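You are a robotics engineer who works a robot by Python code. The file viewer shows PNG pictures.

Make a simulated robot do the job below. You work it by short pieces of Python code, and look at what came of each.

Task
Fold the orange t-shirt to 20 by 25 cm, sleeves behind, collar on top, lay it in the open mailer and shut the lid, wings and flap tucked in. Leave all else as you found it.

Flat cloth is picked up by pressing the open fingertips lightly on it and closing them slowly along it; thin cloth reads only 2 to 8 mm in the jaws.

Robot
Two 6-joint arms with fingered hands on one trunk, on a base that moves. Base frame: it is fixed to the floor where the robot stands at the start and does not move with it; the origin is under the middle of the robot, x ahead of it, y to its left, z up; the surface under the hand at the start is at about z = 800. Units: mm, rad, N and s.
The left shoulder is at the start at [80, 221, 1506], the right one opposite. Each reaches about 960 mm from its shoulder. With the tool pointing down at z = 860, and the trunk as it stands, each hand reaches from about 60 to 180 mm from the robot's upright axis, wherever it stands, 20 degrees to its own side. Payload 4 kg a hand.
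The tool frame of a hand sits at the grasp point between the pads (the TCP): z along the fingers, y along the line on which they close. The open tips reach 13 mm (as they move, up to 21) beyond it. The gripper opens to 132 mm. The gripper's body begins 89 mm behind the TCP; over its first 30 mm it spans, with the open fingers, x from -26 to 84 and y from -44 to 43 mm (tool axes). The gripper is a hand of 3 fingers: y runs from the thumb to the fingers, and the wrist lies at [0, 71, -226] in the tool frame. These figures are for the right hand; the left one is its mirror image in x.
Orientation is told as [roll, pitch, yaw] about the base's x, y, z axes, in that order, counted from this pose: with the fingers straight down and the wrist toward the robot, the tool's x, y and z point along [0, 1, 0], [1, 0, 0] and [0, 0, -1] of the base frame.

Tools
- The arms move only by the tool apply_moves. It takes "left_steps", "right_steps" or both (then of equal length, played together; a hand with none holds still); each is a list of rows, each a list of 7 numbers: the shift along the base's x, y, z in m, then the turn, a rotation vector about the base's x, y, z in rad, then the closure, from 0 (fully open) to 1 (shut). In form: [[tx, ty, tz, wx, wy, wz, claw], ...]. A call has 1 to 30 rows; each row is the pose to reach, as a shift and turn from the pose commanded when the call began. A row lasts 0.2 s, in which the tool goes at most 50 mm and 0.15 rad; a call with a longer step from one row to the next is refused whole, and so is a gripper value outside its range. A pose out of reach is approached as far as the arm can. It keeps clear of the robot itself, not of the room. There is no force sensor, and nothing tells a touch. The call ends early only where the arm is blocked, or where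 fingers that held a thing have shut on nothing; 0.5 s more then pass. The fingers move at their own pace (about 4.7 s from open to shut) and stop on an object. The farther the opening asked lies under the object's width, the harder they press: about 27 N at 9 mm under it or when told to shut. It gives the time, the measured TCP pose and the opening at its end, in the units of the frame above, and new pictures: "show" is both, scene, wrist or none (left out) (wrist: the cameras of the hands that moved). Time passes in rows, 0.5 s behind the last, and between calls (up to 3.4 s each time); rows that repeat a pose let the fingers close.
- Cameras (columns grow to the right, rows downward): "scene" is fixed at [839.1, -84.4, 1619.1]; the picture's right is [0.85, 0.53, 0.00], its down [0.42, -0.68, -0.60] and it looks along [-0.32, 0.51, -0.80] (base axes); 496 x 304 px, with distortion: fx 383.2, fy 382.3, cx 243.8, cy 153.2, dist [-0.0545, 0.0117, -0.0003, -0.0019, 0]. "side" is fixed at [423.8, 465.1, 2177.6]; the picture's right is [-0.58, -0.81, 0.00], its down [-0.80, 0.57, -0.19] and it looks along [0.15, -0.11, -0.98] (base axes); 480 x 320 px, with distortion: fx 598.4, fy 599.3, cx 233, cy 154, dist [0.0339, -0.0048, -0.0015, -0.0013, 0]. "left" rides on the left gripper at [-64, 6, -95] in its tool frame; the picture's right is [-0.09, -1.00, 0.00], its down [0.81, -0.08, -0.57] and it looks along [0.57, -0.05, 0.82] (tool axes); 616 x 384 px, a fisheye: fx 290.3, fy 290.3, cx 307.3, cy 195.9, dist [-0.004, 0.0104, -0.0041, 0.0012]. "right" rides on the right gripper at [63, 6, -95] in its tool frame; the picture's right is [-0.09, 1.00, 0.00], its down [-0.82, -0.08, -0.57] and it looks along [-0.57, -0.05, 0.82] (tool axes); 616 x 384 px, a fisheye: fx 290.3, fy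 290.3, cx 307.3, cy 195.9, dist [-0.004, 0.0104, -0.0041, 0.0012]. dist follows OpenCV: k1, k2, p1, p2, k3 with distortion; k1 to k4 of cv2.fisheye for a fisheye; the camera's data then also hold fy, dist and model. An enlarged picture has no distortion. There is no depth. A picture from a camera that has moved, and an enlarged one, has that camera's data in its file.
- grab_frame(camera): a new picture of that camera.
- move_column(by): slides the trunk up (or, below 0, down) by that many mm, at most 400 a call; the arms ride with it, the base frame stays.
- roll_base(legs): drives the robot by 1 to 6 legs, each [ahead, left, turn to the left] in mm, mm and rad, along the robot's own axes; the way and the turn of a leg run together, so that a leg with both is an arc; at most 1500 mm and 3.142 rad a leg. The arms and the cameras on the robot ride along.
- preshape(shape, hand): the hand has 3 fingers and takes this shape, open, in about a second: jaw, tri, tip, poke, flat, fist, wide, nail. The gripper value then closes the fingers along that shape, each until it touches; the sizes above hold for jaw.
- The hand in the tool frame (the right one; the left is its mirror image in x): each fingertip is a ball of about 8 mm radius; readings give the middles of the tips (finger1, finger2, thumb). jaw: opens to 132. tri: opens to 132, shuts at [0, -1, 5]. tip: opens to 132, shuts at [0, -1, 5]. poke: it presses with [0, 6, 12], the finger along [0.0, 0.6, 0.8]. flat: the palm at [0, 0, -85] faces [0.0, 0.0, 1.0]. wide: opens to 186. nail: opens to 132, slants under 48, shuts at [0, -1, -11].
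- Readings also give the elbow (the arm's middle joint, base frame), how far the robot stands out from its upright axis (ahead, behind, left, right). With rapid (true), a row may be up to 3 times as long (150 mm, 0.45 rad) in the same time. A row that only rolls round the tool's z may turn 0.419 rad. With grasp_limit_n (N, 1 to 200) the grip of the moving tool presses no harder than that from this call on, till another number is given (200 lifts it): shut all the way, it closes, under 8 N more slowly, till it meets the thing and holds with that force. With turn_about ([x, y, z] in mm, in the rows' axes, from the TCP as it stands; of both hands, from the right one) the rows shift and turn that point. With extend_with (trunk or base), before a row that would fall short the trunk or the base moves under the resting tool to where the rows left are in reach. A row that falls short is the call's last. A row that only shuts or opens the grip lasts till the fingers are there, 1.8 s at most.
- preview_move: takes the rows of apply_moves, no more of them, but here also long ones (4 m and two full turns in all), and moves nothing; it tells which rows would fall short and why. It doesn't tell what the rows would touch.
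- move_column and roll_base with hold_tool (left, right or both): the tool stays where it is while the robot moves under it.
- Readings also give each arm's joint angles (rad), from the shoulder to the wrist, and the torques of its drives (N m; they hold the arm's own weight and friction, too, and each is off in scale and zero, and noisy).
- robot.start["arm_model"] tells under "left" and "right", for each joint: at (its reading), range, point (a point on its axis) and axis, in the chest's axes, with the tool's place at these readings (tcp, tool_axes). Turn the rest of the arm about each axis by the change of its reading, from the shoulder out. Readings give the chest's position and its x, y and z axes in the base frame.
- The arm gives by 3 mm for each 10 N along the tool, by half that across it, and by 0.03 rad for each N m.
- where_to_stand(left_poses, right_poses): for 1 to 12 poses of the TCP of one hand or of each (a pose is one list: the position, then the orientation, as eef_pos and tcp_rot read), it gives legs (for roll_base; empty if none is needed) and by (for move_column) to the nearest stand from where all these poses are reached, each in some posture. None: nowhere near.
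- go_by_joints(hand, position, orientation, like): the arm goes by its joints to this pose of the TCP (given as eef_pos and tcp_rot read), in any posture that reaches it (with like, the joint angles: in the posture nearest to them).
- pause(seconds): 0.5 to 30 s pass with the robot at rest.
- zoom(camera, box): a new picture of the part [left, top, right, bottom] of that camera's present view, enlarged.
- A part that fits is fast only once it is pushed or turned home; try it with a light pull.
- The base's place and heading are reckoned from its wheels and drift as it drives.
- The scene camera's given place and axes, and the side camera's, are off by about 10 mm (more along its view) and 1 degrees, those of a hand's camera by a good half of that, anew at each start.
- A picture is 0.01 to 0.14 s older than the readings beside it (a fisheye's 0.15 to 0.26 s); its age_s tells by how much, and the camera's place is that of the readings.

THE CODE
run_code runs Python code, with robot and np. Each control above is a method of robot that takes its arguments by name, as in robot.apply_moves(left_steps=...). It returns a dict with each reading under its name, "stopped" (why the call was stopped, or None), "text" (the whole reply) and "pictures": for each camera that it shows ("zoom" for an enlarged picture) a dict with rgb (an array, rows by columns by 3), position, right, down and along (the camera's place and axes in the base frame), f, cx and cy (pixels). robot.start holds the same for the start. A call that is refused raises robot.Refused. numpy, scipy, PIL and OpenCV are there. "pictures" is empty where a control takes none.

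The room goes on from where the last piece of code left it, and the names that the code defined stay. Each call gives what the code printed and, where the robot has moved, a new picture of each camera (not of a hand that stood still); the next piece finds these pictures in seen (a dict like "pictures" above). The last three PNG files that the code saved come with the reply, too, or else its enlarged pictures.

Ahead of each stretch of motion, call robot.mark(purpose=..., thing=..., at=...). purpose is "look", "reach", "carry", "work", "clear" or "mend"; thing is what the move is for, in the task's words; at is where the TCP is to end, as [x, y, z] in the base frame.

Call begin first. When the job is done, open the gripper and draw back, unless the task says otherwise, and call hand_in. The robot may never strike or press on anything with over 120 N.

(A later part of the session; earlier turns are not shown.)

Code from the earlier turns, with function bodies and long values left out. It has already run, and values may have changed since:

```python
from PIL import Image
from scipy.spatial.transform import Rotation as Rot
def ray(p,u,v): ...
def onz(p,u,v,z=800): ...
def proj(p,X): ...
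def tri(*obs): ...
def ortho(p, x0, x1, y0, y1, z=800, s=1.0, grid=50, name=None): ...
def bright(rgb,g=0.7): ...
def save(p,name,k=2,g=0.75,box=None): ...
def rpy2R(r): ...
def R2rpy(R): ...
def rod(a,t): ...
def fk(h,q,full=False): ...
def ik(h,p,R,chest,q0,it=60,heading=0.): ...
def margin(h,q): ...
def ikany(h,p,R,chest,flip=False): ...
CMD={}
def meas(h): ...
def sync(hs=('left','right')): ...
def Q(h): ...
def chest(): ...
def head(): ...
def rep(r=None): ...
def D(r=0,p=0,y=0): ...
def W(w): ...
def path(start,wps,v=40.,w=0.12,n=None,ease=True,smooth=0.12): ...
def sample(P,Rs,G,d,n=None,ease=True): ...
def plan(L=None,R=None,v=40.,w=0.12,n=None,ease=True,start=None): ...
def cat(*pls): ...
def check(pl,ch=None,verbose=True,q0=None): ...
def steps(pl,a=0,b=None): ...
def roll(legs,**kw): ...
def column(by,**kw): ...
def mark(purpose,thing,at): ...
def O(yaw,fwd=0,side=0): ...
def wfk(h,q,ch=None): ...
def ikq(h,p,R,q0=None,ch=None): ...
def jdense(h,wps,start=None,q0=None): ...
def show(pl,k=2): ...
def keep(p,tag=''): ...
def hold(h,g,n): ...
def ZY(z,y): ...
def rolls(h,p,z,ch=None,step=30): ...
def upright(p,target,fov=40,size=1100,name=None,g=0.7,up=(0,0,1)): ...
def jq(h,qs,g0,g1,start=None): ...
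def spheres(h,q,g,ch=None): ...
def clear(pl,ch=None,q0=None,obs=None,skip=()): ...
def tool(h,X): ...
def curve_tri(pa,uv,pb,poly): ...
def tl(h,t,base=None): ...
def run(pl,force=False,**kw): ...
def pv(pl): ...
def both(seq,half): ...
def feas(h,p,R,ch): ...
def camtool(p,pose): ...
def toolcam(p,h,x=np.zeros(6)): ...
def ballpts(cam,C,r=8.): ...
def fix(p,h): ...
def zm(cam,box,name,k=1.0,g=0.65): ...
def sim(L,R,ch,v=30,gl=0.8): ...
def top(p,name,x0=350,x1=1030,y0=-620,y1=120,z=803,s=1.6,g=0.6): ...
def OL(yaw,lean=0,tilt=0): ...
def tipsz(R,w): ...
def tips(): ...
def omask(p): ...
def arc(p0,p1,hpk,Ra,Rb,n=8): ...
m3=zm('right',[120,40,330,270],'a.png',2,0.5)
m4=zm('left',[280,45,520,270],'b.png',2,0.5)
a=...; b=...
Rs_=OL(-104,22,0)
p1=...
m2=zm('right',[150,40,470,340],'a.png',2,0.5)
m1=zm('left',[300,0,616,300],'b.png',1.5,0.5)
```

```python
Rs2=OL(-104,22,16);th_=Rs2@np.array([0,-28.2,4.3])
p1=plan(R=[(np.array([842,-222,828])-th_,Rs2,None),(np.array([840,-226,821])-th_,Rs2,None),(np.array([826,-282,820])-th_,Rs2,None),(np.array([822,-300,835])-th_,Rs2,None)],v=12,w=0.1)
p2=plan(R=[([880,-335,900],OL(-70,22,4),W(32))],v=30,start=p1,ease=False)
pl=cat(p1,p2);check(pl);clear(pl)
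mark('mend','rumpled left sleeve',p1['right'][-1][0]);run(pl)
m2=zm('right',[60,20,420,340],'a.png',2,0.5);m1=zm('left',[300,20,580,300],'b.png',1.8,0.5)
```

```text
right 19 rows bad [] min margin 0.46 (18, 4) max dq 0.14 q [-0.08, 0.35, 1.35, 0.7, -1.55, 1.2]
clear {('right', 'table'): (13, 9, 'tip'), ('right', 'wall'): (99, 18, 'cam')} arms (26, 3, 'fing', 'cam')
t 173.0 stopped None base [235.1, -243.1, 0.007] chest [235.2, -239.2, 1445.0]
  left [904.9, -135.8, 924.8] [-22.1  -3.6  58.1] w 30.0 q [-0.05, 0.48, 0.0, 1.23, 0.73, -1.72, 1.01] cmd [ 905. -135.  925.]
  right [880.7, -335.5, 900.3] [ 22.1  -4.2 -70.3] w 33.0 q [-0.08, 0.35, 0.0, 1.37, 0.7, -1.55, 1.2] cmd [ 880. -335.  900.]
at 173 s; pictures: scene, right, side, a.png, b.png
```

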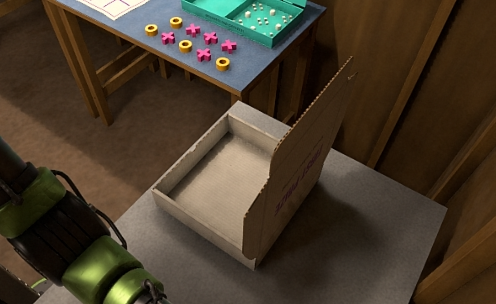

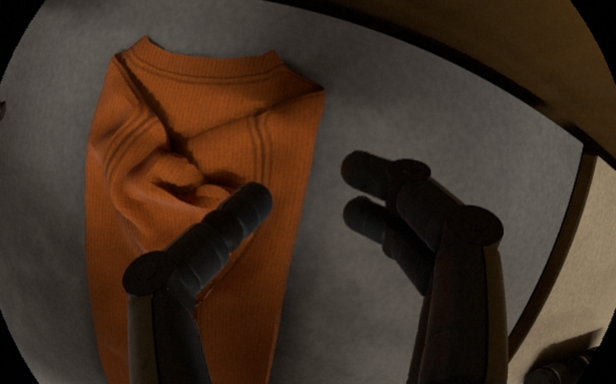

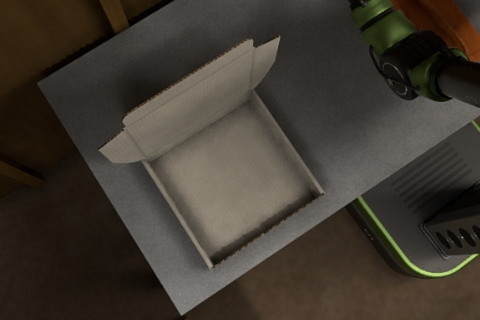

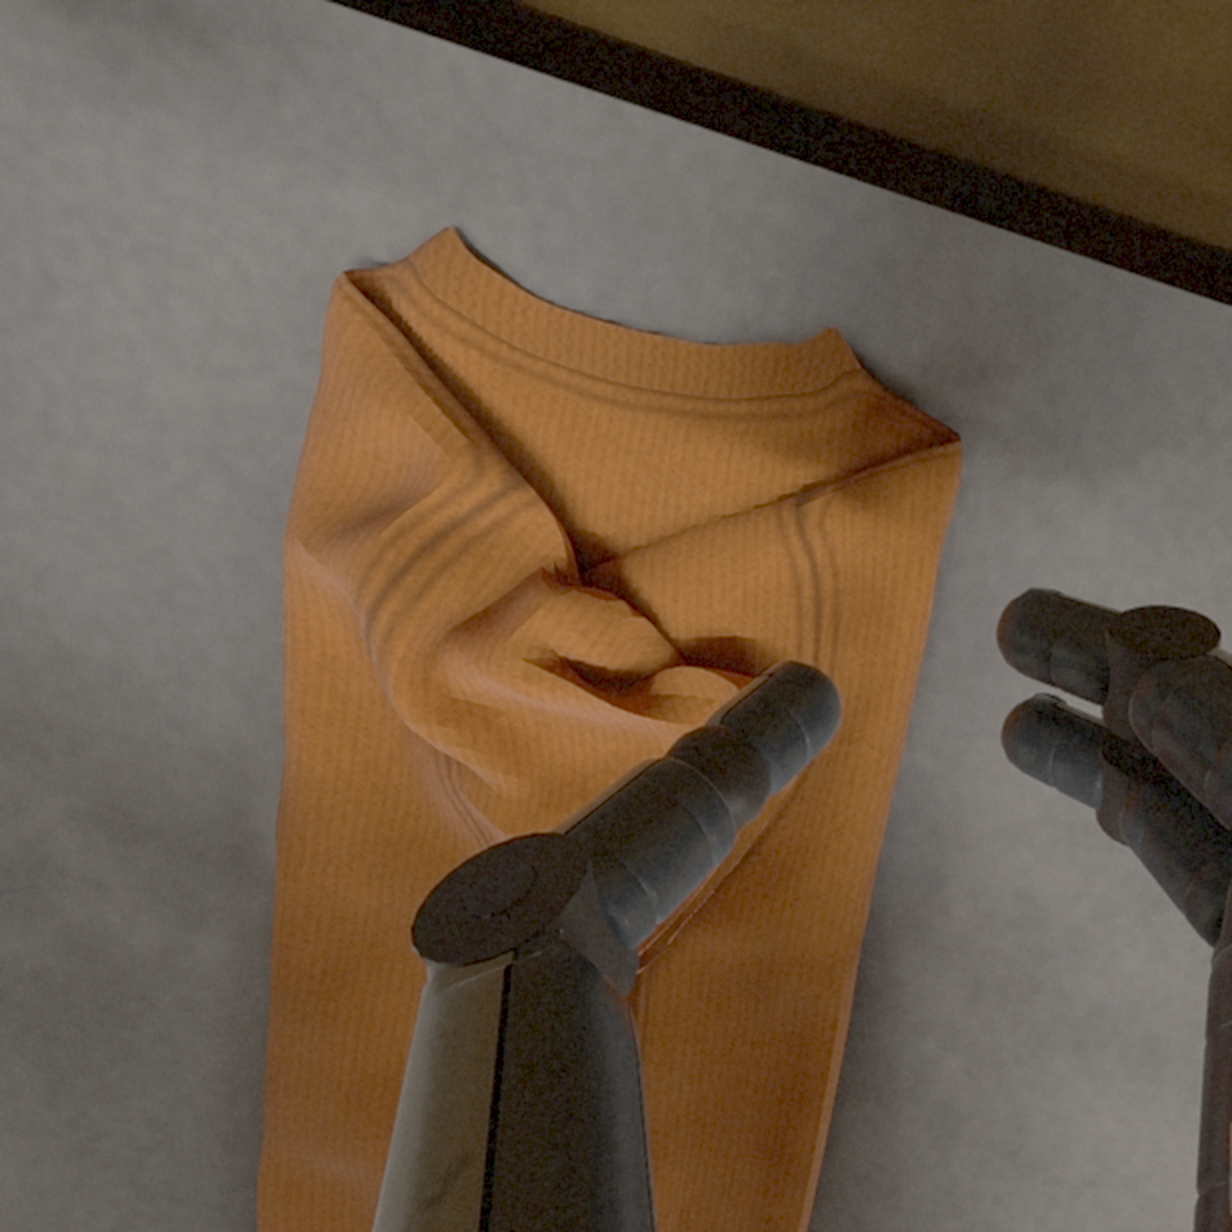

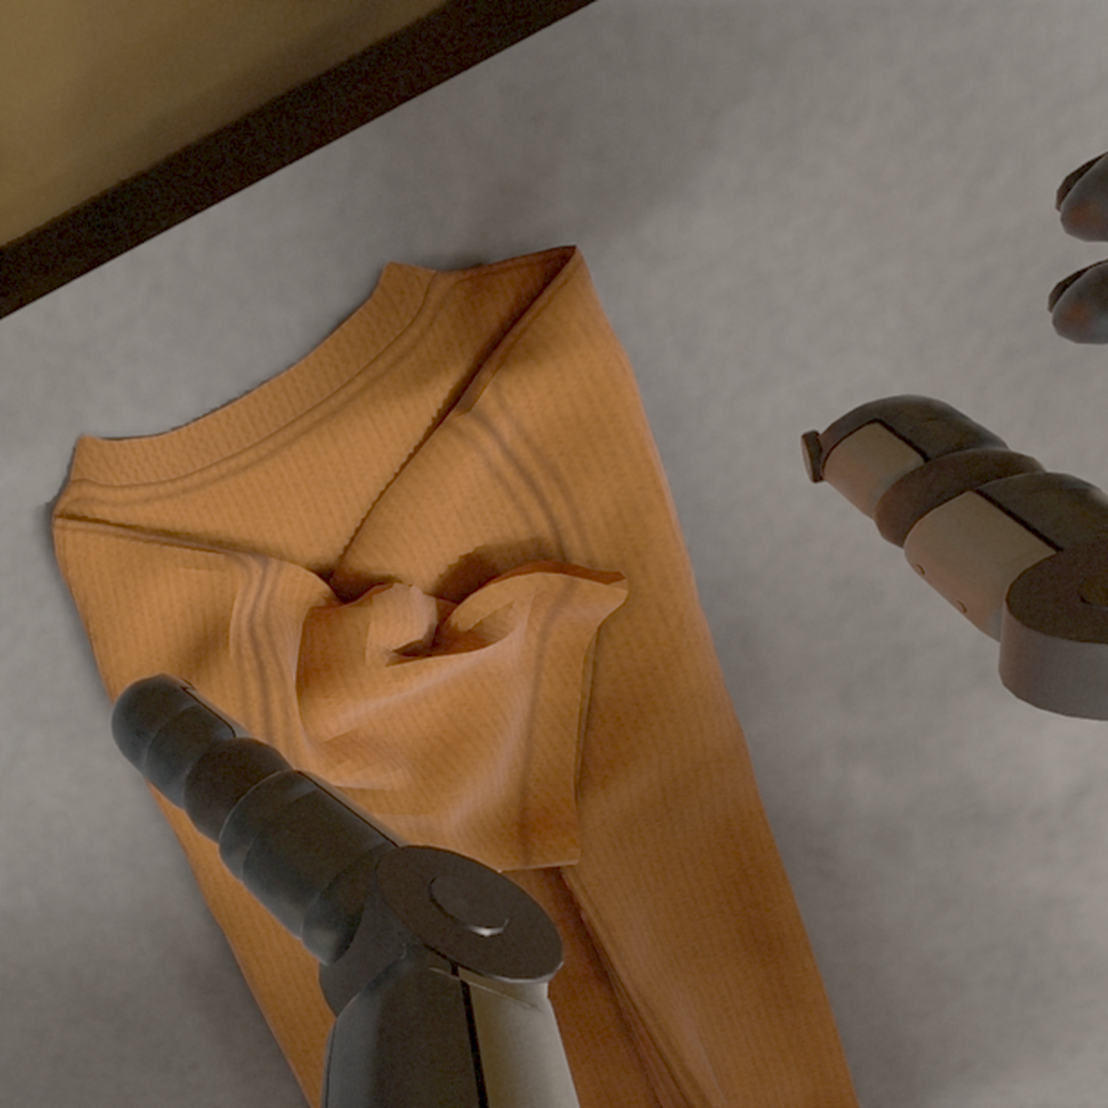

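```python
for nm,a,b in [('neckL',(448,227),(82,435)),('neckR',(832,327),(390,262)),('cornerL',(343,272),(54,517)),('cornerR',(962,440),(578,247))]:
    print(nm,tri((m2,a[0]/2,a[1]/2),(m1,b[0]/1.8,b[1]/1.8)),onz(m2,a[0]/2,a[1]/2,808),onz(m1,b[0]/1.8,b[1]/1.8,808))
m1w=zm('left',[0,0,616,384],None);m2w=zm('right',[0,0,616,384],None)
a=top(m1w,None,430,1030,-420,-70,812,2);b=top(m2w,None,430,1030,-420,-70,812,2)
Image.fromarray(np.hstack([a,b])).save('c.png')
```

```text
neckL (array([ 961.8, -183.1,  803.4]), [1.8, 1.8]) [ 958.9 -186.1  808. ] [ 962.9 -182.6  808. ]
neckR (array([ 964.5, -291.8,  802.9]), [0.6, 0.6]) [ 962.5 -292.5  808. ] [ 964.3 -288.8  808. ]
cornerL (array([ 941.7, -162.6,  810.9]), [1.9, 1.9]) [ 940.2 -160.2  808. ] [ 943.8 -163.   808. ]
cornerR (array([ 941.8, -336.5,  812.7]), [0.2, 0.2]) [ 942.8 -336.9  808. ] [ 941.8 -340.4  808. ]
at 173 s; pictures: c.png
```

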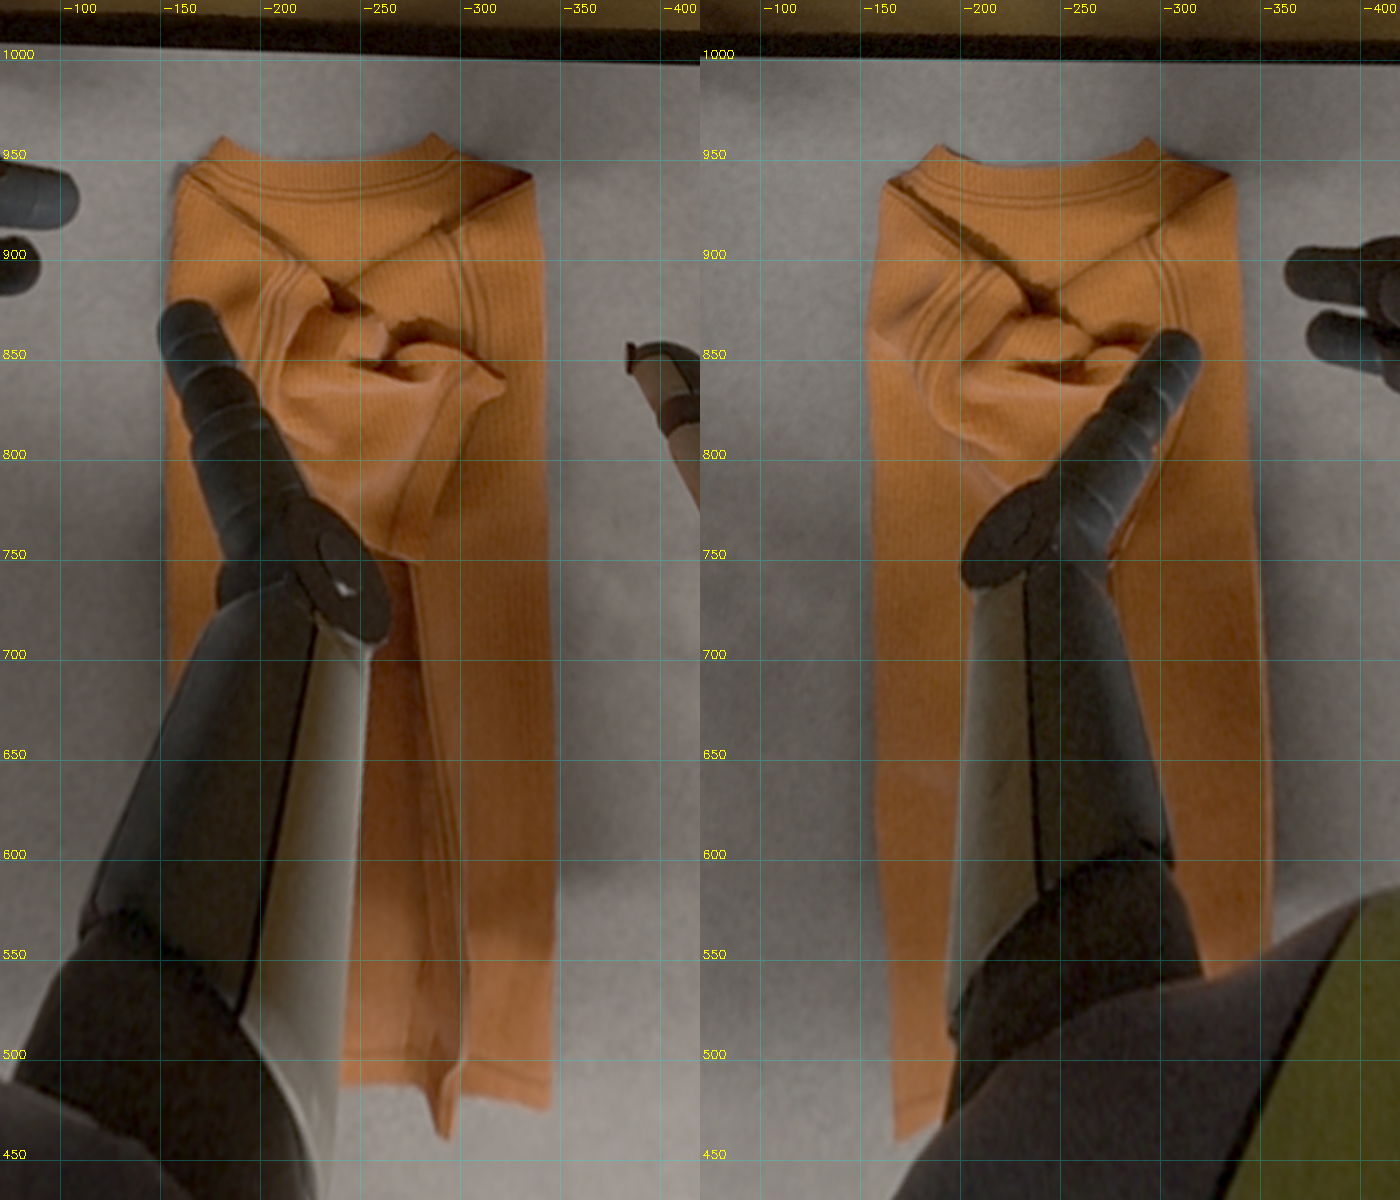

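```python
RcL=OL(58,22,1.5);RcR=OL(-58,22,1.5)
gL=np.array([910,-178,800.5-tipsz(RcL,32).min()]);gR=np.array([911,-320,800.5-tipsz(RcR,32).min()]);print(tipsz(RcL,32),gL,gR)
p1=plan(L=[(gL+[0,0,45],RcL,W(32)),(gL+[0,0,14],RcL,W(32))],R=[(gR+[0,0,45],RcR,W(32)),(gR+[0,0,14],RcR,W(32))],v=25)
p2=plan(L=[(gL,RcL,W(32))],R=[(gR,RcR,W(32))],n=2,start=p1)
for h in p2: p2[h]+=[p2[h][-1]]
p3=plan(L=[(None,None,1.0)],R=[(None,None,1.0)],n=8,ease=False,start=p2)
for h in p3: p3[h]+=[p3[h][-1]]*2
pl=cat(p1,p2,p3);check(pl);clear(pl)
mark('reach','shoulder corners of the t-shirt',gR);run(pl);tips()
m3=zm('left',[130,20,490,340],'a.png',1.5,0.5);m4=zm('right',[130,20,490,340],'b.png',1.5,0.5)
```

```text
[-16.5  -7.5 -12.4] [ 910. -178.  817.] [ 911. -320.  817.]
left 20 rows bad [] min margin 0.31 (0, 4) max dq 0.10 q [-0.11, 0.62, 0.66, 0.78, -1.38, 0.77]
right 20 rows bad [] min margin 0.46 (2, 4) max dq 0.12 q [-0.07, 0.6, 0.7, 0.77, -1.41, 0.77]
clear {('left', 'table'): (0, 10, 'tip'), ('left', 'lid'): (104, 0, 'fore'), ('left', 'wall'): (69, 19, 'cam'), ('right', 'table'): (0, 10, 'tip'), ('right', 'wall'): (68, 19, 'cam')} arms (51, 4, 'fing', 'fing')
t 178.3 stopped None base [235.1, -243.1, 0.007] chest [234.5, -239.2, 1445.1]
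  left [910.1, -178.1, 817.1] [-21.7  -2.   58. ] w 8.2 q [-0.11, 0.6, 0.0, 0.7, 0.76, -1.39, 0.8] cmd [ 910. -178.  817.]
  right [911.2, -320.8, 817.3] [ 22.   -1.7 -58.3] w 7.9 q [-0.07, 0.59, 0.0, 0.73, 0.76, -1.42, 0.78] cmd [ 911. -320.  817.]
left [[-12.0, 7.1, 3.3], [12.0, 7.9, 2.8], [0.1, -4.9, 0.2]] bottoms [810.7 802.3 808.7] tau [-0.39, 16.57, 1.28, 5.2, 0.5, -0.24, -0.01]
right [[12.6, 5.2, 2.2], [-11.8, 7.9, 3.0], [0.0, -4.2, -0.3]] bottoms [812.1 802.3 809.5] tau [-0.03, 19.5, 1.27, 6.03, 0.62, -0.1, -0.02]
at 179 s; pictures: scene, right, left, side, a.png, b.png
```

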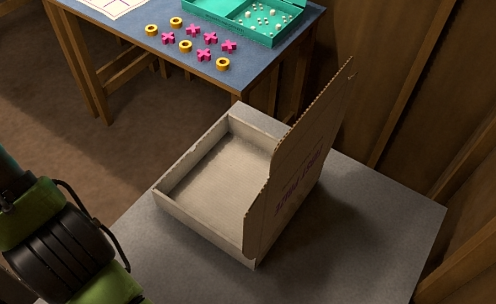

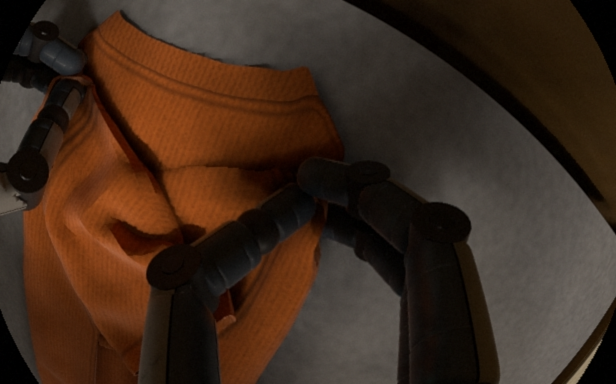

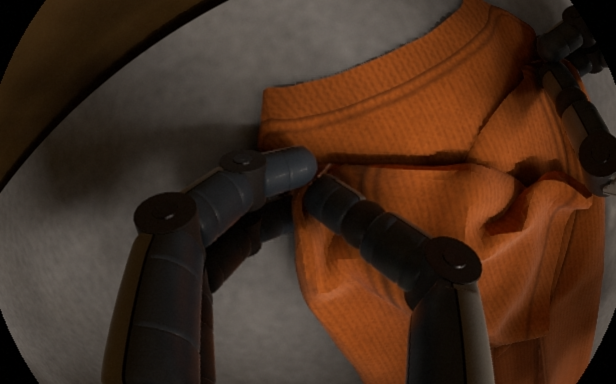

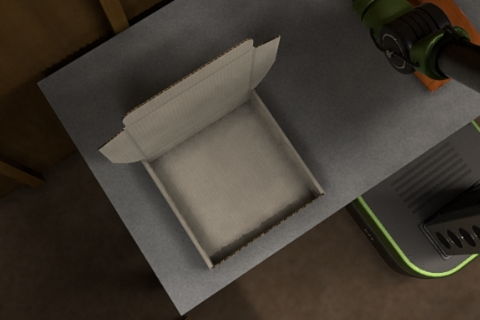

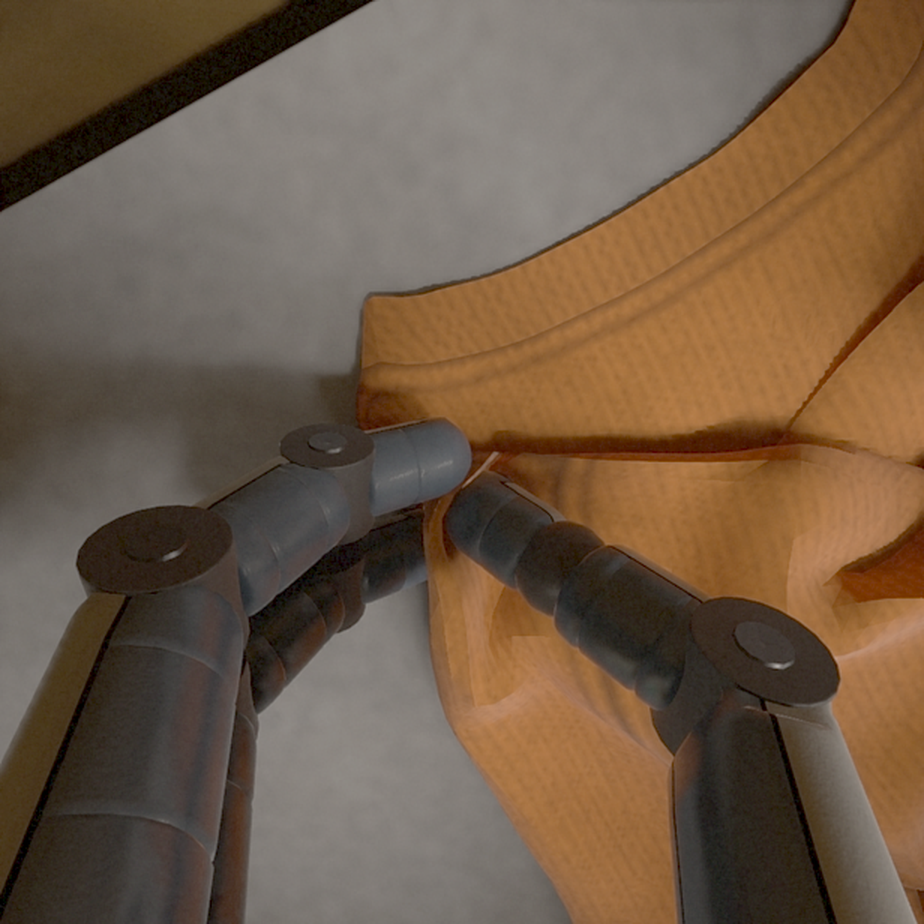

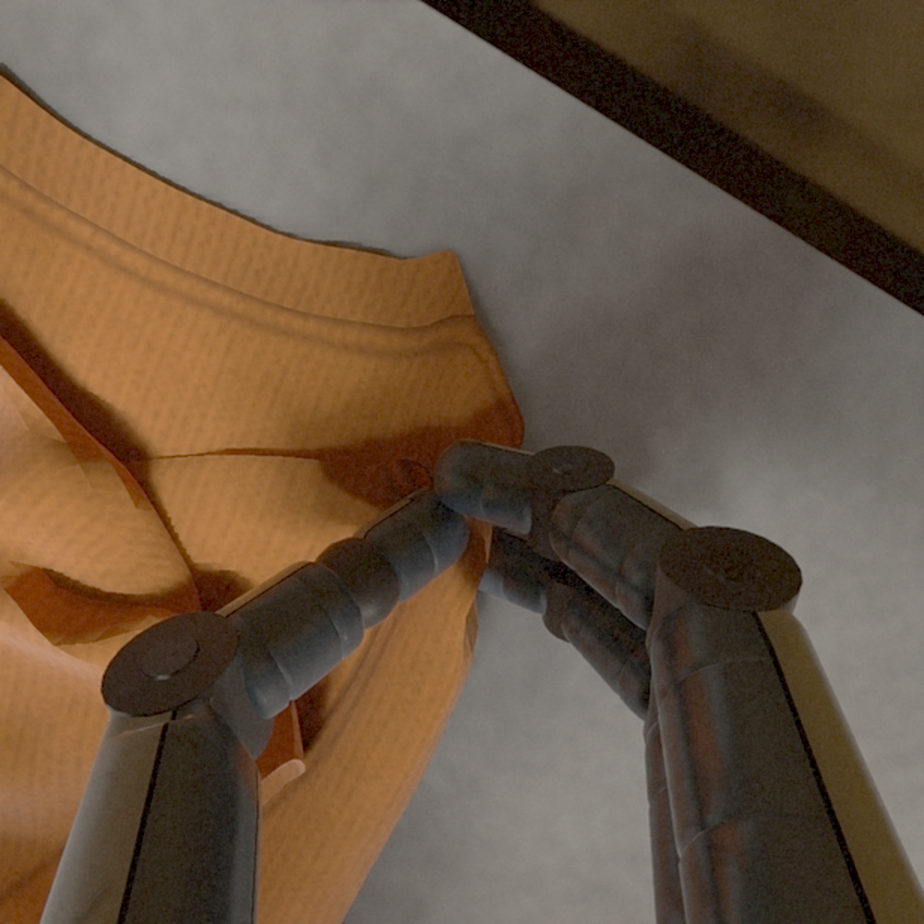

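```python
def cf(seq):
    return [([x,yl,z],O(yw,f,-s),None) for x,z,yl,yr,yw,f,s in seq],[([x,yr,z],O(-yw,f,s),None) for x,z,yl,yr,yw,f,s in seq]
L,R=cf([(893,875,-177,-321,58,28,10),(835,938,-176,-323,58,45,8),(770,965,-176,-324,58,60,6)])
s1=plan(L=L,R=R,v=26,w=0.1);check(s1);clear(s1);pv(s1);q1=dict(check.q)
st={h:[(s1[h][-1][0]-[150,0,0],s1[h][-1][1],1.0)] for h in s1}
L,R=cf([(560,935,-177,-326,55,68,6),(515,890,-178,-327,52,72,6),(497,858,-178,-327,50,72,6)])
s3=plan(L=L,R=R,v=26,w=0.1,start=st);ch2=chest()-[150,0,0];check(s3,ch=ch2,q0=q1);clear(s3,ch=ch2,q0=q1)
pv({h:[(p+[150,0,0],R_,g) for p,R_,g in s3[h]] for h in s3})
```

```text
left 11 rows bad [] min margin 0.57 (2, 4) max dq 0.19 q [-0.29, -0.23, 2.0, 0.55, -1.04, 0.91]
right 11 rows bad [] min margin 0.54 (2, 4) max dq 0.19 q [-0.21, -0.25, 2.02, 0.59, -1.07, 0.85]
clear {('left', 'table'): (8, 0, 'tip'), ('left', 'wall'): (74, 0, 'cam'), ('right', 'table'): (8, 0, 'tip'), ('right', 'wall'): (73, 0, 'cam')} arms (60, 10, 'fing', 'fing')
['every row is in reach']
left 9 rows bad [] min margin 0.56 (1, 2) max dq 0.12 q [-0.61, -0.51, 1.79, 0.37, -0.34, 0.88]
right 9 rows bad [] min margin 0.54 (1, 2) max dq 0.11 q [-0.47, -0.55, 1.81, 0.62, -0.39, 0.57]
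clear {('left', 'table'): (36, 8, 'fing'), ('right', 'table'): (36, 8, 'fing')} arms (51, 8, 'cam', 'cam')
['every row is in reach']
at 179 s; pictures: scene, side
```

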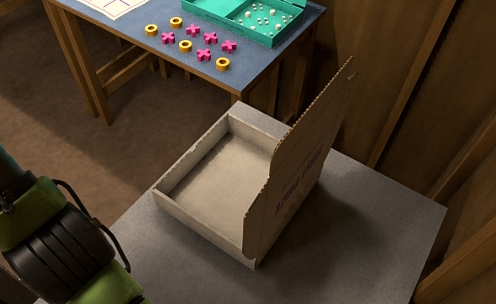

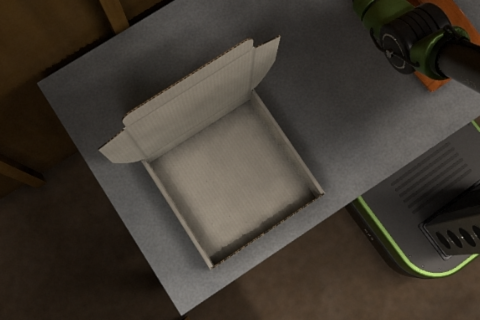

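```python
mark('work','t-shirt, collar end folded over',[497,-327,858]);run(s1)
m3=zm('left',[0,0,616,384],'a.png',1.5,0.5);m4=zm('right',[0,0,616,384],'b.png',1.5,0.5);k5=zm('side',[320,0,480,110],'c.png',2.5,0.55)
```

```text
t 181.3 stopped None base [235.1, -243.1, 0.007] chest [232.3, -239.2, 1445.1]
  left [770.0, -176.5, 965.0] [-57.6 -21.8  73.6] w 3.0 q [-0.3, -0.23, 0.0, 2.0, 0.54, -1.03, 0.92] cmd [ 770. -176.  965.]
  right [770.9, -325.0, 965.4] [ 57.8 -21.7 -73.5] w 4.6 q [-0.21, -0.25, 0.0, 2.02, 0.6, -1.07, 0.84] cmd [ 770. -324.  965.]
at 182 s; pictures: scene, right, left, side, a.png, b.png, c.png
```

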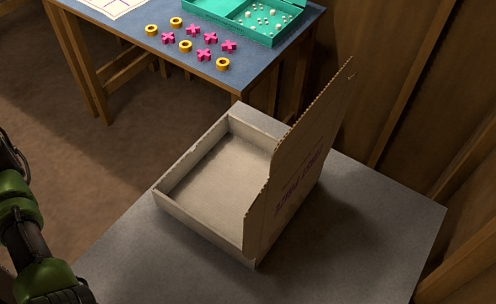

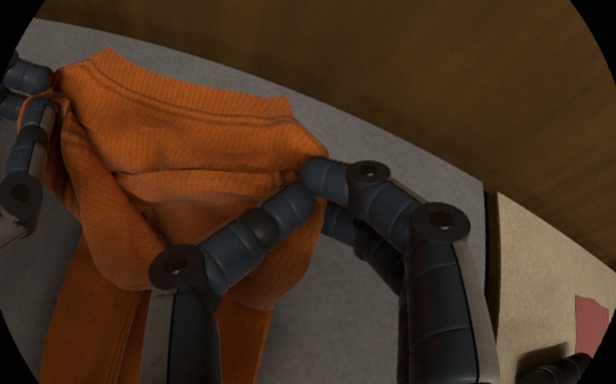

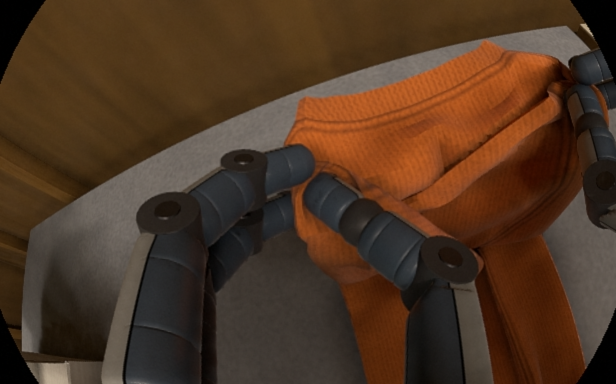

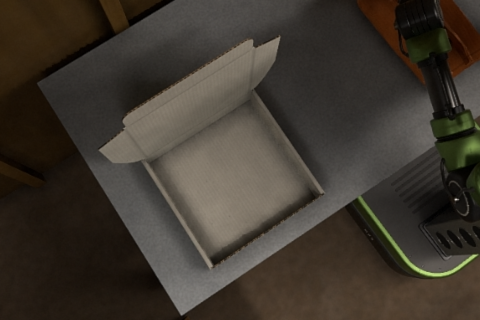

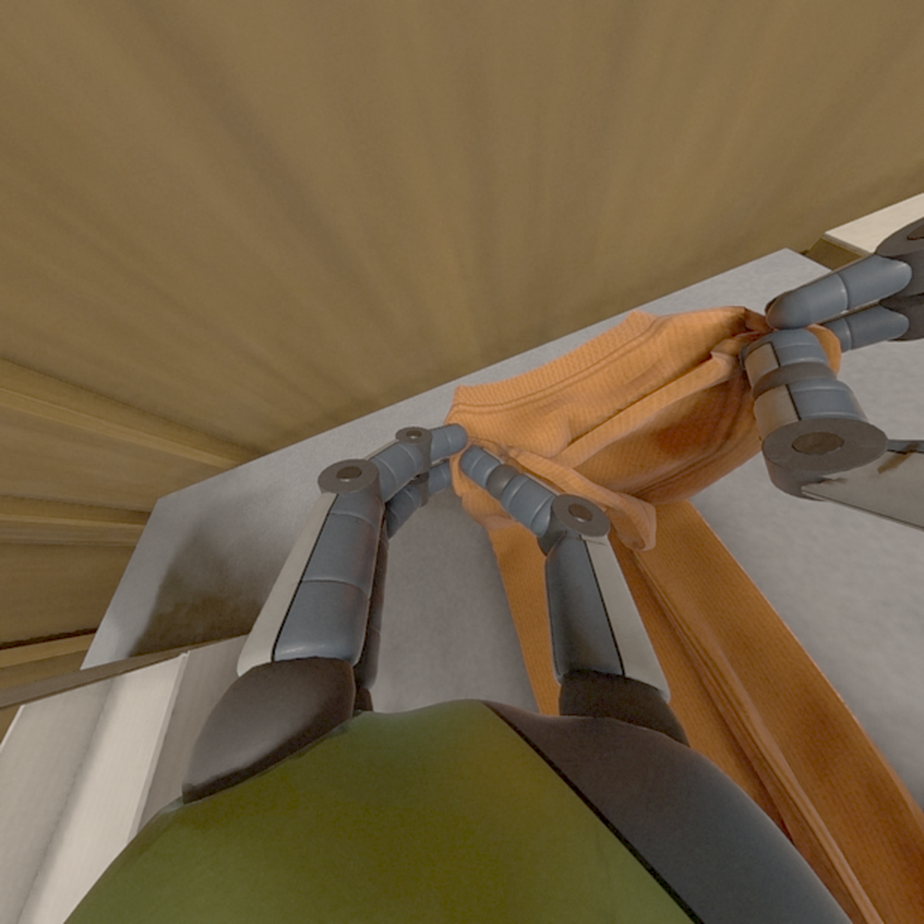

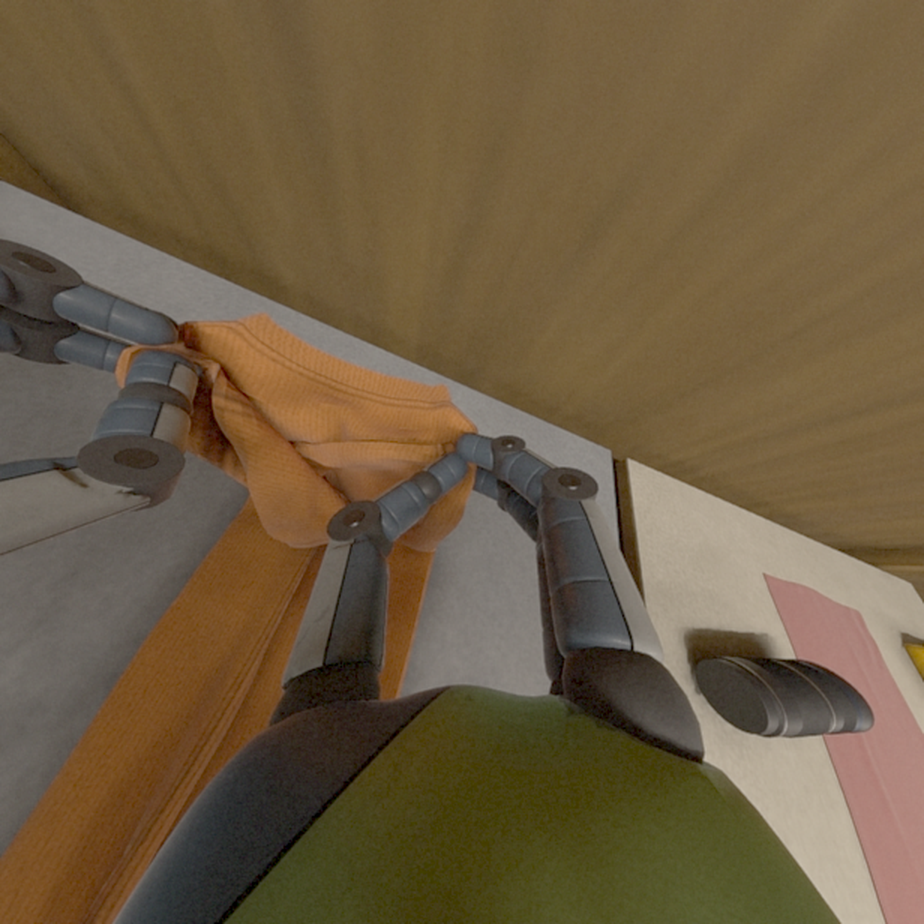

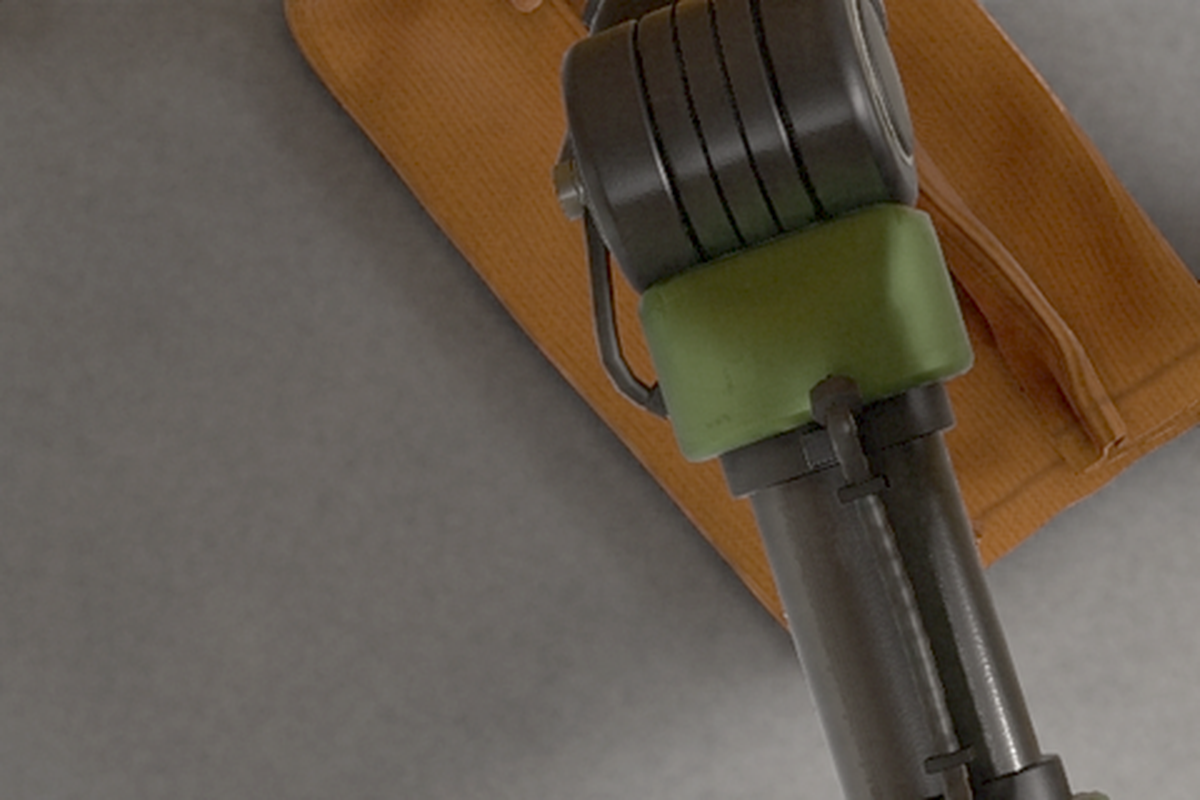

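```python
tL,tR=cf([(742,965,-176,-324,60,100,4)])
qs={'left':ik('left',tL[0][0],tL[0][1],chest(),[-0.3,-0.2,1.6,1.2,-0.3,0.2],heading=head()),'right':ik('right',tR[0][0],tR[0][1],chest(),[-0.3,-0.2,1.6,1.2,-0.3,0.2],heading=head())}
print({h:(q.round(2).tolist(),e) for h,(q,e) in qs.items()})
s2=plan(L=tL,R=tR,v=26,w=0.1);check(s2);clear(s2);pv(s2);q1=dict(check.q)
st={h:[(s2[h][-1][0]-[150,0,0],s2[h][-1][1],1.0)] for h in s2}
L,R=cf([(540,935,-177,-326,60,106,4),(500,885,-178,-327,60,106,4)])
s3=plan(L=L,R=R,v=22,w=0.1,start=st);ch2=chest()-[150,0,0];check(s3,ch=ch2,q0=q1);clear(s3,ch=ch2,q0=q1)
```

```text
{'left': ([-0.44, -0.35, 1.66, 2.14, -0.21, -1.07], np.float64(1.7803511526548152e-05)), 'right': ([-0.35, -0.38, 1.68, 2.0, -0.27, -0.94], np.float64(1.7240683930641997e-05))}
left 9 rows bad [] min margin 0.57 (0, 2) max dq 0.58 q [-0.44, -0.35, 1.66, 2.14, -0.21, -1.07]
right 9 rows bad [] min margin 0.56 (0, 2) max dq 0.43 q [-0.35, -0.38, 1.68, 2.0, -0.27, -0.94]
clear {('left', 'table'): (88, 8, 'wrist'), ('right', 'table'): (88, 8, 'wrist')} arms (55, 8, 'fing', 'fing')
['every row is in reach']
left 8 rows bad [(2, np.float64(0.021)), (3, np.float64(0.239)), (4, np.float64(0.375)), (5, np.float64(0.5)), (6, np.float64(0.589)), (7, np.float64(0.631))] min margin 0.00 (2, 3) max dq 0.31 q [-0.76, -0.37, 1.24, 2.86, -0.66, -2.28]
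right 8 rows bad [(4, np.float64(0.07)), (5, np.float64(0.19)), (6, np.float64(0.282)), (7, np.float64(0.327))] min margin 0.00 (4, 3) max dq 0.28 q [-0.59, -0.42, 1.33, 2.86, -0.6, -2.09]
clear {('left', 'table'): (-1, 7, 'palm'), ('right', 'table'): (7, 7, 'palm')} arms (-13, 6, 'fing', 'fing')
at 182 s; pictures: scene, side
```

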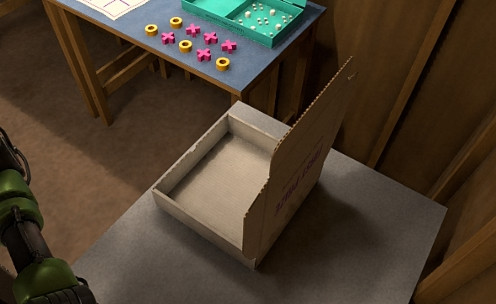

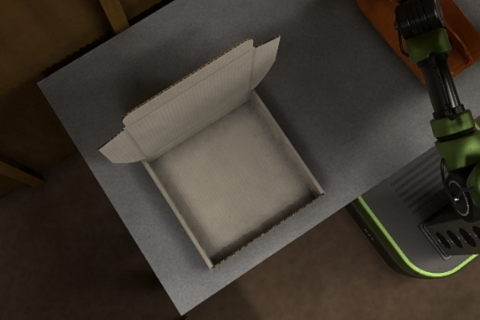

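```python
def ikpos(h,p,q,ch):
    q=np.array(q,float);Rc=rod([0,0,1],head());pt=Rc.T@(np.array(p,float)-ch)
    for k in range(40):
        pp,RR,pts,axs=fk(h,q,True);e=pt-pp
        if np.linalg.norm(e)<0.02: break
        Jm=np.cross(axs,pp-pts).T[:,:3];dq=np.linalg.solve(Jm.T@Jm+10*np.eye(3),Jm.T@e);q[:3]+=dq*min(1,0.3/np.abs(dq).max())
    return q
def hybrid(h,pts,qa,qb,ch,n,g=None):
    P=np.array(pts,float);s=np.r_[0,np.cumsum(np.linalg.norm(np.diff(P,axis=0),axis=1))];s/=s[-1];q=qa.copy();out=[]
    for t in np.linspace(0,1,n+1)[1:]:
        p=np.array([np.interp(t,s,P[:,k]) for k in range(3)]);q[3:]=qa[3:]+(qb[3:]-qa[3:])*t;q=ikpos(h,p,q,ch)
        out.append((p,wfk(h,q,ch)[1],g))
    return out
def qnow(h): return ik(h,*CMD[h],chest(),Q(h),heading=head())[0]
ch1=chest();ch2=ch1-[150,0,0];H1={};H2={};QE={}
for h,sg,y0,y1 in (('left',1,-176,-178),('right',-1,-324,-327)):
    qe,e=ik(h,[500,y1,888],O(sg*55,105,-sg*10),ch2,[-0.5,-0.4,1.3,-0.3,0.6,1.0],heading=head());QE[h]=qe;print(h,qe.round(2).tolist(),e)
    qa=qnow(h);qm=qa+(qe-qa)*0.62
    H1[h]=hybrid(h,[CMD[h][0],[742,y0,965]],qa,qm,ch1,8);qm=ikpos(h,[742,y0,965],qm,ch1)
    H2[h]=hybrid(h,[[592,y0,965],[540,y1,935],[500,y1,888]],qm,qe,ch2,8)
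s2=plan(L=H1['left'],R=H1['right'],v=26,w=0.1);check(s2);clear(s2);pv(s2);q1=dict(check.q)
st={h:[(s2[h][-1][0]-[150,0,0],s2[h][-1][1],1.0)] for h in s2}
s3=plan(L=H2['left'],R=H2['right'],v=22,w=0.1,start=st);check(s3,ch=ch2,q0=q1);clear(s3,ch=ch2,q0=q1);show(s2,3);show(s3,3)
```

```text
left [-0.76, -0.39, 1.35, 0.32, 0.56, 0.81] 3.907955832843636e-05
right [-0.62, -0.43, 1.38, 0.1, 0.55, 1.0] 3.728241066776441e-06
left 8 rows bad [] min margin 0.57 (0, 2) max dq 0.16 q [-0.53, -0.36, 1.76, 0.42, -0.05, 0.84]
right 8 rows bad [] min margin 0.55 (0, 2) max dq 0.17 q [-0.48, -0.39, 1.78, 0.29, -0.06, 0.94]
clear {('left', 'table'): (117, 7, 'wrist'), ('right', 'table'): (119, 7, 'wrist')} arms (35, 7, 'palm', 'palm')
['every row is in reach']
left 8 rows bad [] min margin 0.73 (3, 1) max dq 0.10 q [-0.76, -0.39, 1.35, 0.32, 0.56, 0.81]
right 8 rows bad [] min margin 0.70 (3, 1) max dq 0.10 q [-0.62, -0.43, 1.38, 0.1, 0.55, 1.0]
clear {('left', 'table'): (16, 7, 'flange'), ('right', 'table'): (16, 7, 'flange')} arms (35, 0, 'palm', 'palm')
left
    [ 768.5 -176.   965. ] z [0.88, -0.04, -0.47] y [0.24, 0.9, 0.37] 0
    [ 756. -176.  965.] z [0.97, 0.04, -0.25] y [0.06, 0.92, 0.39] 0
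    [ 743.5 -176.   965. ] z [0.99, 0.11, -0.01] y [-0.1, 0.92, 0.37] 0
    [ 742. -176.  965.] z [0.99, 0.11, 0.03] y [-0.12, 0.92, 0.37] 0
right
    [ 768.5 -324.   965. ] z [0.88, 0.04, -0.47] y [0.24, -0.9, 0.38] 0
    [ 756. -324.  965.] z [0.96, -0.08, -0.25] y [0.04, -0.91, 0.42] 0
    [ 743.5 -324.   965. ] z [0.99, -0.14, -0.0] y [-0.12, -0.91, 0.4] 0
    [ 742. -324.  965.] z [0.99, -0.14, 0.03] y [-0.14, -0.91, 0.4] 0
left
    [ 586.1 -176.2  961.6] z [0.99, 0.11, 0.04] y [-0.12, 0.92, 0.37] 0
    [ 539.5 -178.   934.4] z [0.99, 0.09, 0.15] y [-0.14, 0.92, 0.38] 0
    [ 504.5 -178.   893.2] z [0.97, 0.05, 0.24] y [-0.15, 0.9, 0.4] 0
    [ 500. -178.  888.] z [0.97, 0.04, 0.25] y [-0.15, 0.9, 0.4] 0
right
    [ 586.1 -324.3  961.6] z [0.99, -0.14, 0.04] y [-0.15, -0.91, 0.4] 0
    [ 539.5 -327.   934.4] z [0.98, -0.11, 0.15] y [-0.16, -0.9, 0.4] 0
    [ 504.5 -327.   893.2] z [0.97, -0.05, 0.24] y [-0.15, -0.9, 0.4] 0
    [ 500. -327.  888.] z [0.97, -0.04, 0.25] y [-0.15, -0.9, 0.4] 0
at 182 s; pictures: scene, side
```

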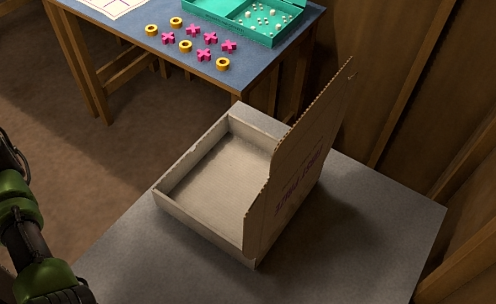

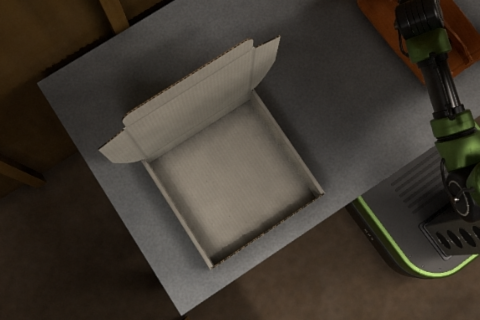

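```python
for h,y0 in (('left',-176),('right',-324)):
    qa=qnow(h);qm=qa+(QE[h]-qa)*0.85;H1[h]=hybrid(h,[CMD[h][0],[742,y0,965]],qa,qm,ch1,8)
s2=plan(L=H1['left'],R=H1['right'],v=26,w=0.11);check(s2);clear(s2);run(s2)
roll([[-150,0,0]])
m3=zm('left',[0,0,616,384],'a.png',1.5,0.5);m4=zm('right',[0,0,616,384],'b.png',1.5,0.5);k5=zm('side',[320,0,480,110],'c.png',2.5,0.55)
```

```text
left 10 rows bad [] min margin 0.57 (0, 2) max dq 0.17 q [-0.59, -0.3, 1.55, 0.36, 0.32, 0.83]
right 10 rows bad [] min margin 0.55 (0, 2) max dq 0.17 q [-0.51, -0.33, 1.57, 0.17, 0.31, 0.97]
clear {('left', 'table'): (65, 9, 'wrist'), ('right', 'table'): (64, 9, 'wrist')} arms (23, 9, 'palm', 'palm')
left hand would fall short: row 8, 9, 10 (row 8: the arm can't take that pose from this posture; short by 4.0 mm and 0.105 rad; another posture of the arm reaches the last pose; with extend_with the robot looks for a place from which the rows are in reach)
left fingertips at the last pose, as now bent (base frame): [[742.0, -174.0, 979.0], [746.0, -163.0, 958.0], [745.0, -181.0, 963.0]]
right fingertips at the last pose, as now bent (base frame): [[741.0, -326.0, 979.0], [746.0, -338.0, 958.0], [744.0, -319.0, 963.0]]
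Traceback (most recent call last):
  File "code85", line 4, in <module>
    s2=plan(L=H1['left'],R=H1['right'],v=26,w=0.11);check(s2);clear(s2);run(s2)
                                                                        ~~~^^^^
  File "code36", line 12, in run
    if 'every row is in reach' not in t and not force: print(t);raise RuntimeError('preview')
                                                                ^^^^^^^^^^^^^^^^^^^^^^^^^^^^^
RuntimeError: preview
at 182 s; pictures: scene, side
```

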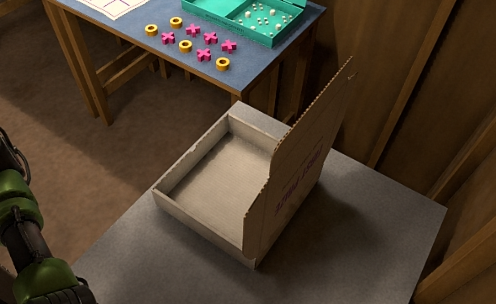

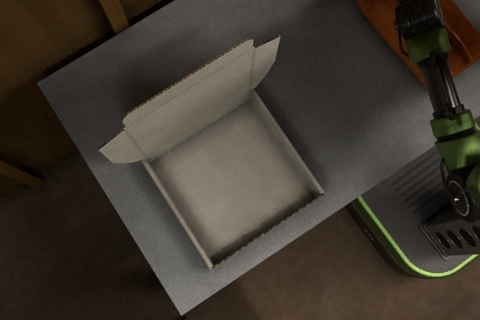

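```python
for fr in (0.85,1.0):
  for n in (6,7,8,9):
    pl={}
    for h,y0 in (('left',-176),('right',-324)):
        qa=qnow(h);qm=qa+(QE[h]-qa)*fr;pl[h]=[(p,R_,1.0) for p,R_,_ in hybrid(h,[CMD[h][0],[742,y0,965]],qa,qm,ch1,n)]
    mx=max(Rot.from_matrix(b[1]@a[1].T).magnitude() for h in pl for a,b in zip([CMD[h]]+pl[h][:-1],pl[h]))
    print(fr,n,round(mx,3),end=' ');pv(pl)
```

```text
0.85 6 0.143 ["left hand would fall short: row 5, 6 (row 5: the arm can't take that pose from this posture; short by 3.0 mm and 0.087 rad; another posture of the arm reaches the last pose; with extend_with the robot looks for a place from which the rows are in reach)"]
0.85 7 0.123 ["left hand would fall short: row 6, 7 (row 6: the arm can't take that pose from this posture; short by 3.0 mm and 0.105 rad; another posture of the arm reaches the last pose; with extend_with the robot looks for a place from which the rows are in reach)"]
0.85 8 0.107 ["left hand would fall short: row 7, 8 (row 7: the arm can't take that pose from this posture; short by 4.0 mm and 0.105 rad; another posture of the arm reaches the last pose; with extend_with the robot looks for a place from which the rows are in reach)"]
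0.85 9 0.096 ["left hand would fall short: row 8, 9 (row 8: the arm can't take that pose from this posture; short by 4.0 mm and 0.122 rad; another posture of the arm reaches the last pose; with extend_with the robot looks for a place from which the rows are in reach)"]
1.0 6 0.169 ["left hand would fall short: row 5, 6 (row 5: the arm can't take that pose from this posture; short by 6.0 mm and 0.192 rad; another posture of the arm reaches the last pose; with extend_with the robot looks for a place from which the rows are in reach)"]
1.0 7 0.145 ["left hand would fall short: row 5, 6, 7 (row 5: the arm can't take that pose from this posture; short by 3.0 mm and 0.087 rad; another posture of the arm reaches the last pose; with extend_with the robot looks for a place from which the rows are in reach)"]
1.0 8 0.127 ["left hand would fall short: row 6, 7, 8 (row 6: the arm can't take that pose from this posture; short by 3.0 mm and 0.122 rad; another posture of the arm reaches the last pose; with extend_with the robot looks for a place from which the rows are in reach)"]
1.0 9 0.113 ["left hand would fall short: row 7, 8, 9 (row 7: the arm can't take that pose from this posture; short by 4.0 mm and 0.14 rad; another posture of the arm reaches the last pose; with extend_with the robot looks for a place from which the rows are in reach)"]
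at 182 s; pictures: scene, side
```

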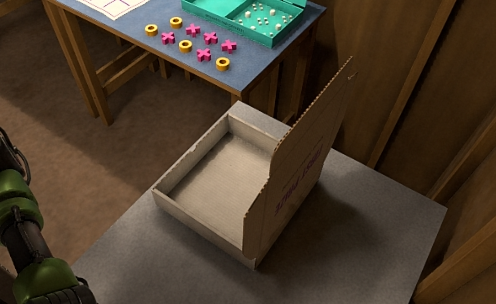

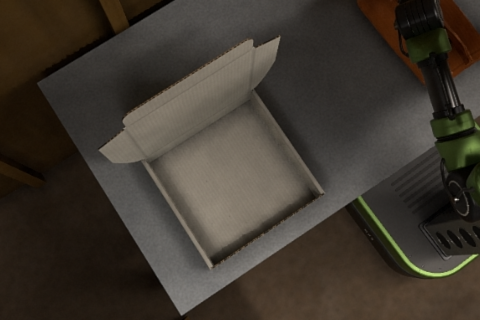

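```python
import inspect
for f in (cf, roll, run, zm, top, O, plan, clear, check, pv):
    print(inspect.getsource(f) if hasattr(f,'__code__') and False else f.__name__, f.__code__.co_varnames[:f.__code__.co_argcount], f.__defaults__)
print(rep() if callable(rep) else '')
p=zm('scene',[100,40,400,260],'a.png',2)
p2=zm('left',[0,0,616,384],'b.png',1)
p3=zm('right',[0,0,616,384],'c.png',1)
```

```text
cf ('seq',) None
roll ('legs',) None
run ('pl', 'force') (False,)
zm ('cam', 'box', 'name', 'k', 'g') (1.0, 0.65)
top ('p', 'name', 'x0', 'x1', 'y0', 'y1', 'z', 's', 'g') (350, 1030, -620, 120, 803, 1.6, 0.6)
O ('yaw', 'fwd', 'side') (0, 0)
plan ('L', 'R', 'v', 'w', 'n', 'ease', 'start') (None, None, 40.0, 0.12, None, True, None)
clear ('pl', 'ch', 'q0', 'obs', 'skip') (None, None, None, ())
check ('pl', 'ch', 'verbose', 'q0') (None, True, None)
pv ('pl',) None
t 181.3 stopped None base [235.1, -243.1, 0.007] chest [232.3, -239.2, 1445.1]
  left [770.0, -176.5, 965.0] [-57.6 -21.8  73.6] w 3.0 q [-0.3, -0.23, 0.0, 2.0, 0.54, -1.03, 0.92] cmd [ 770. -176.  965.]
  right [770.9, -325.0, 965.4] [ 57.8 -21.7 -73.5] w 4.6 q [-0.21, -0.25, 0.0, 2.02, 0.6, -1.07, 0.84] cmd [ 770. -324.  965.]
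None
at 182 s; pictures: a.png, b.png, c.png
```

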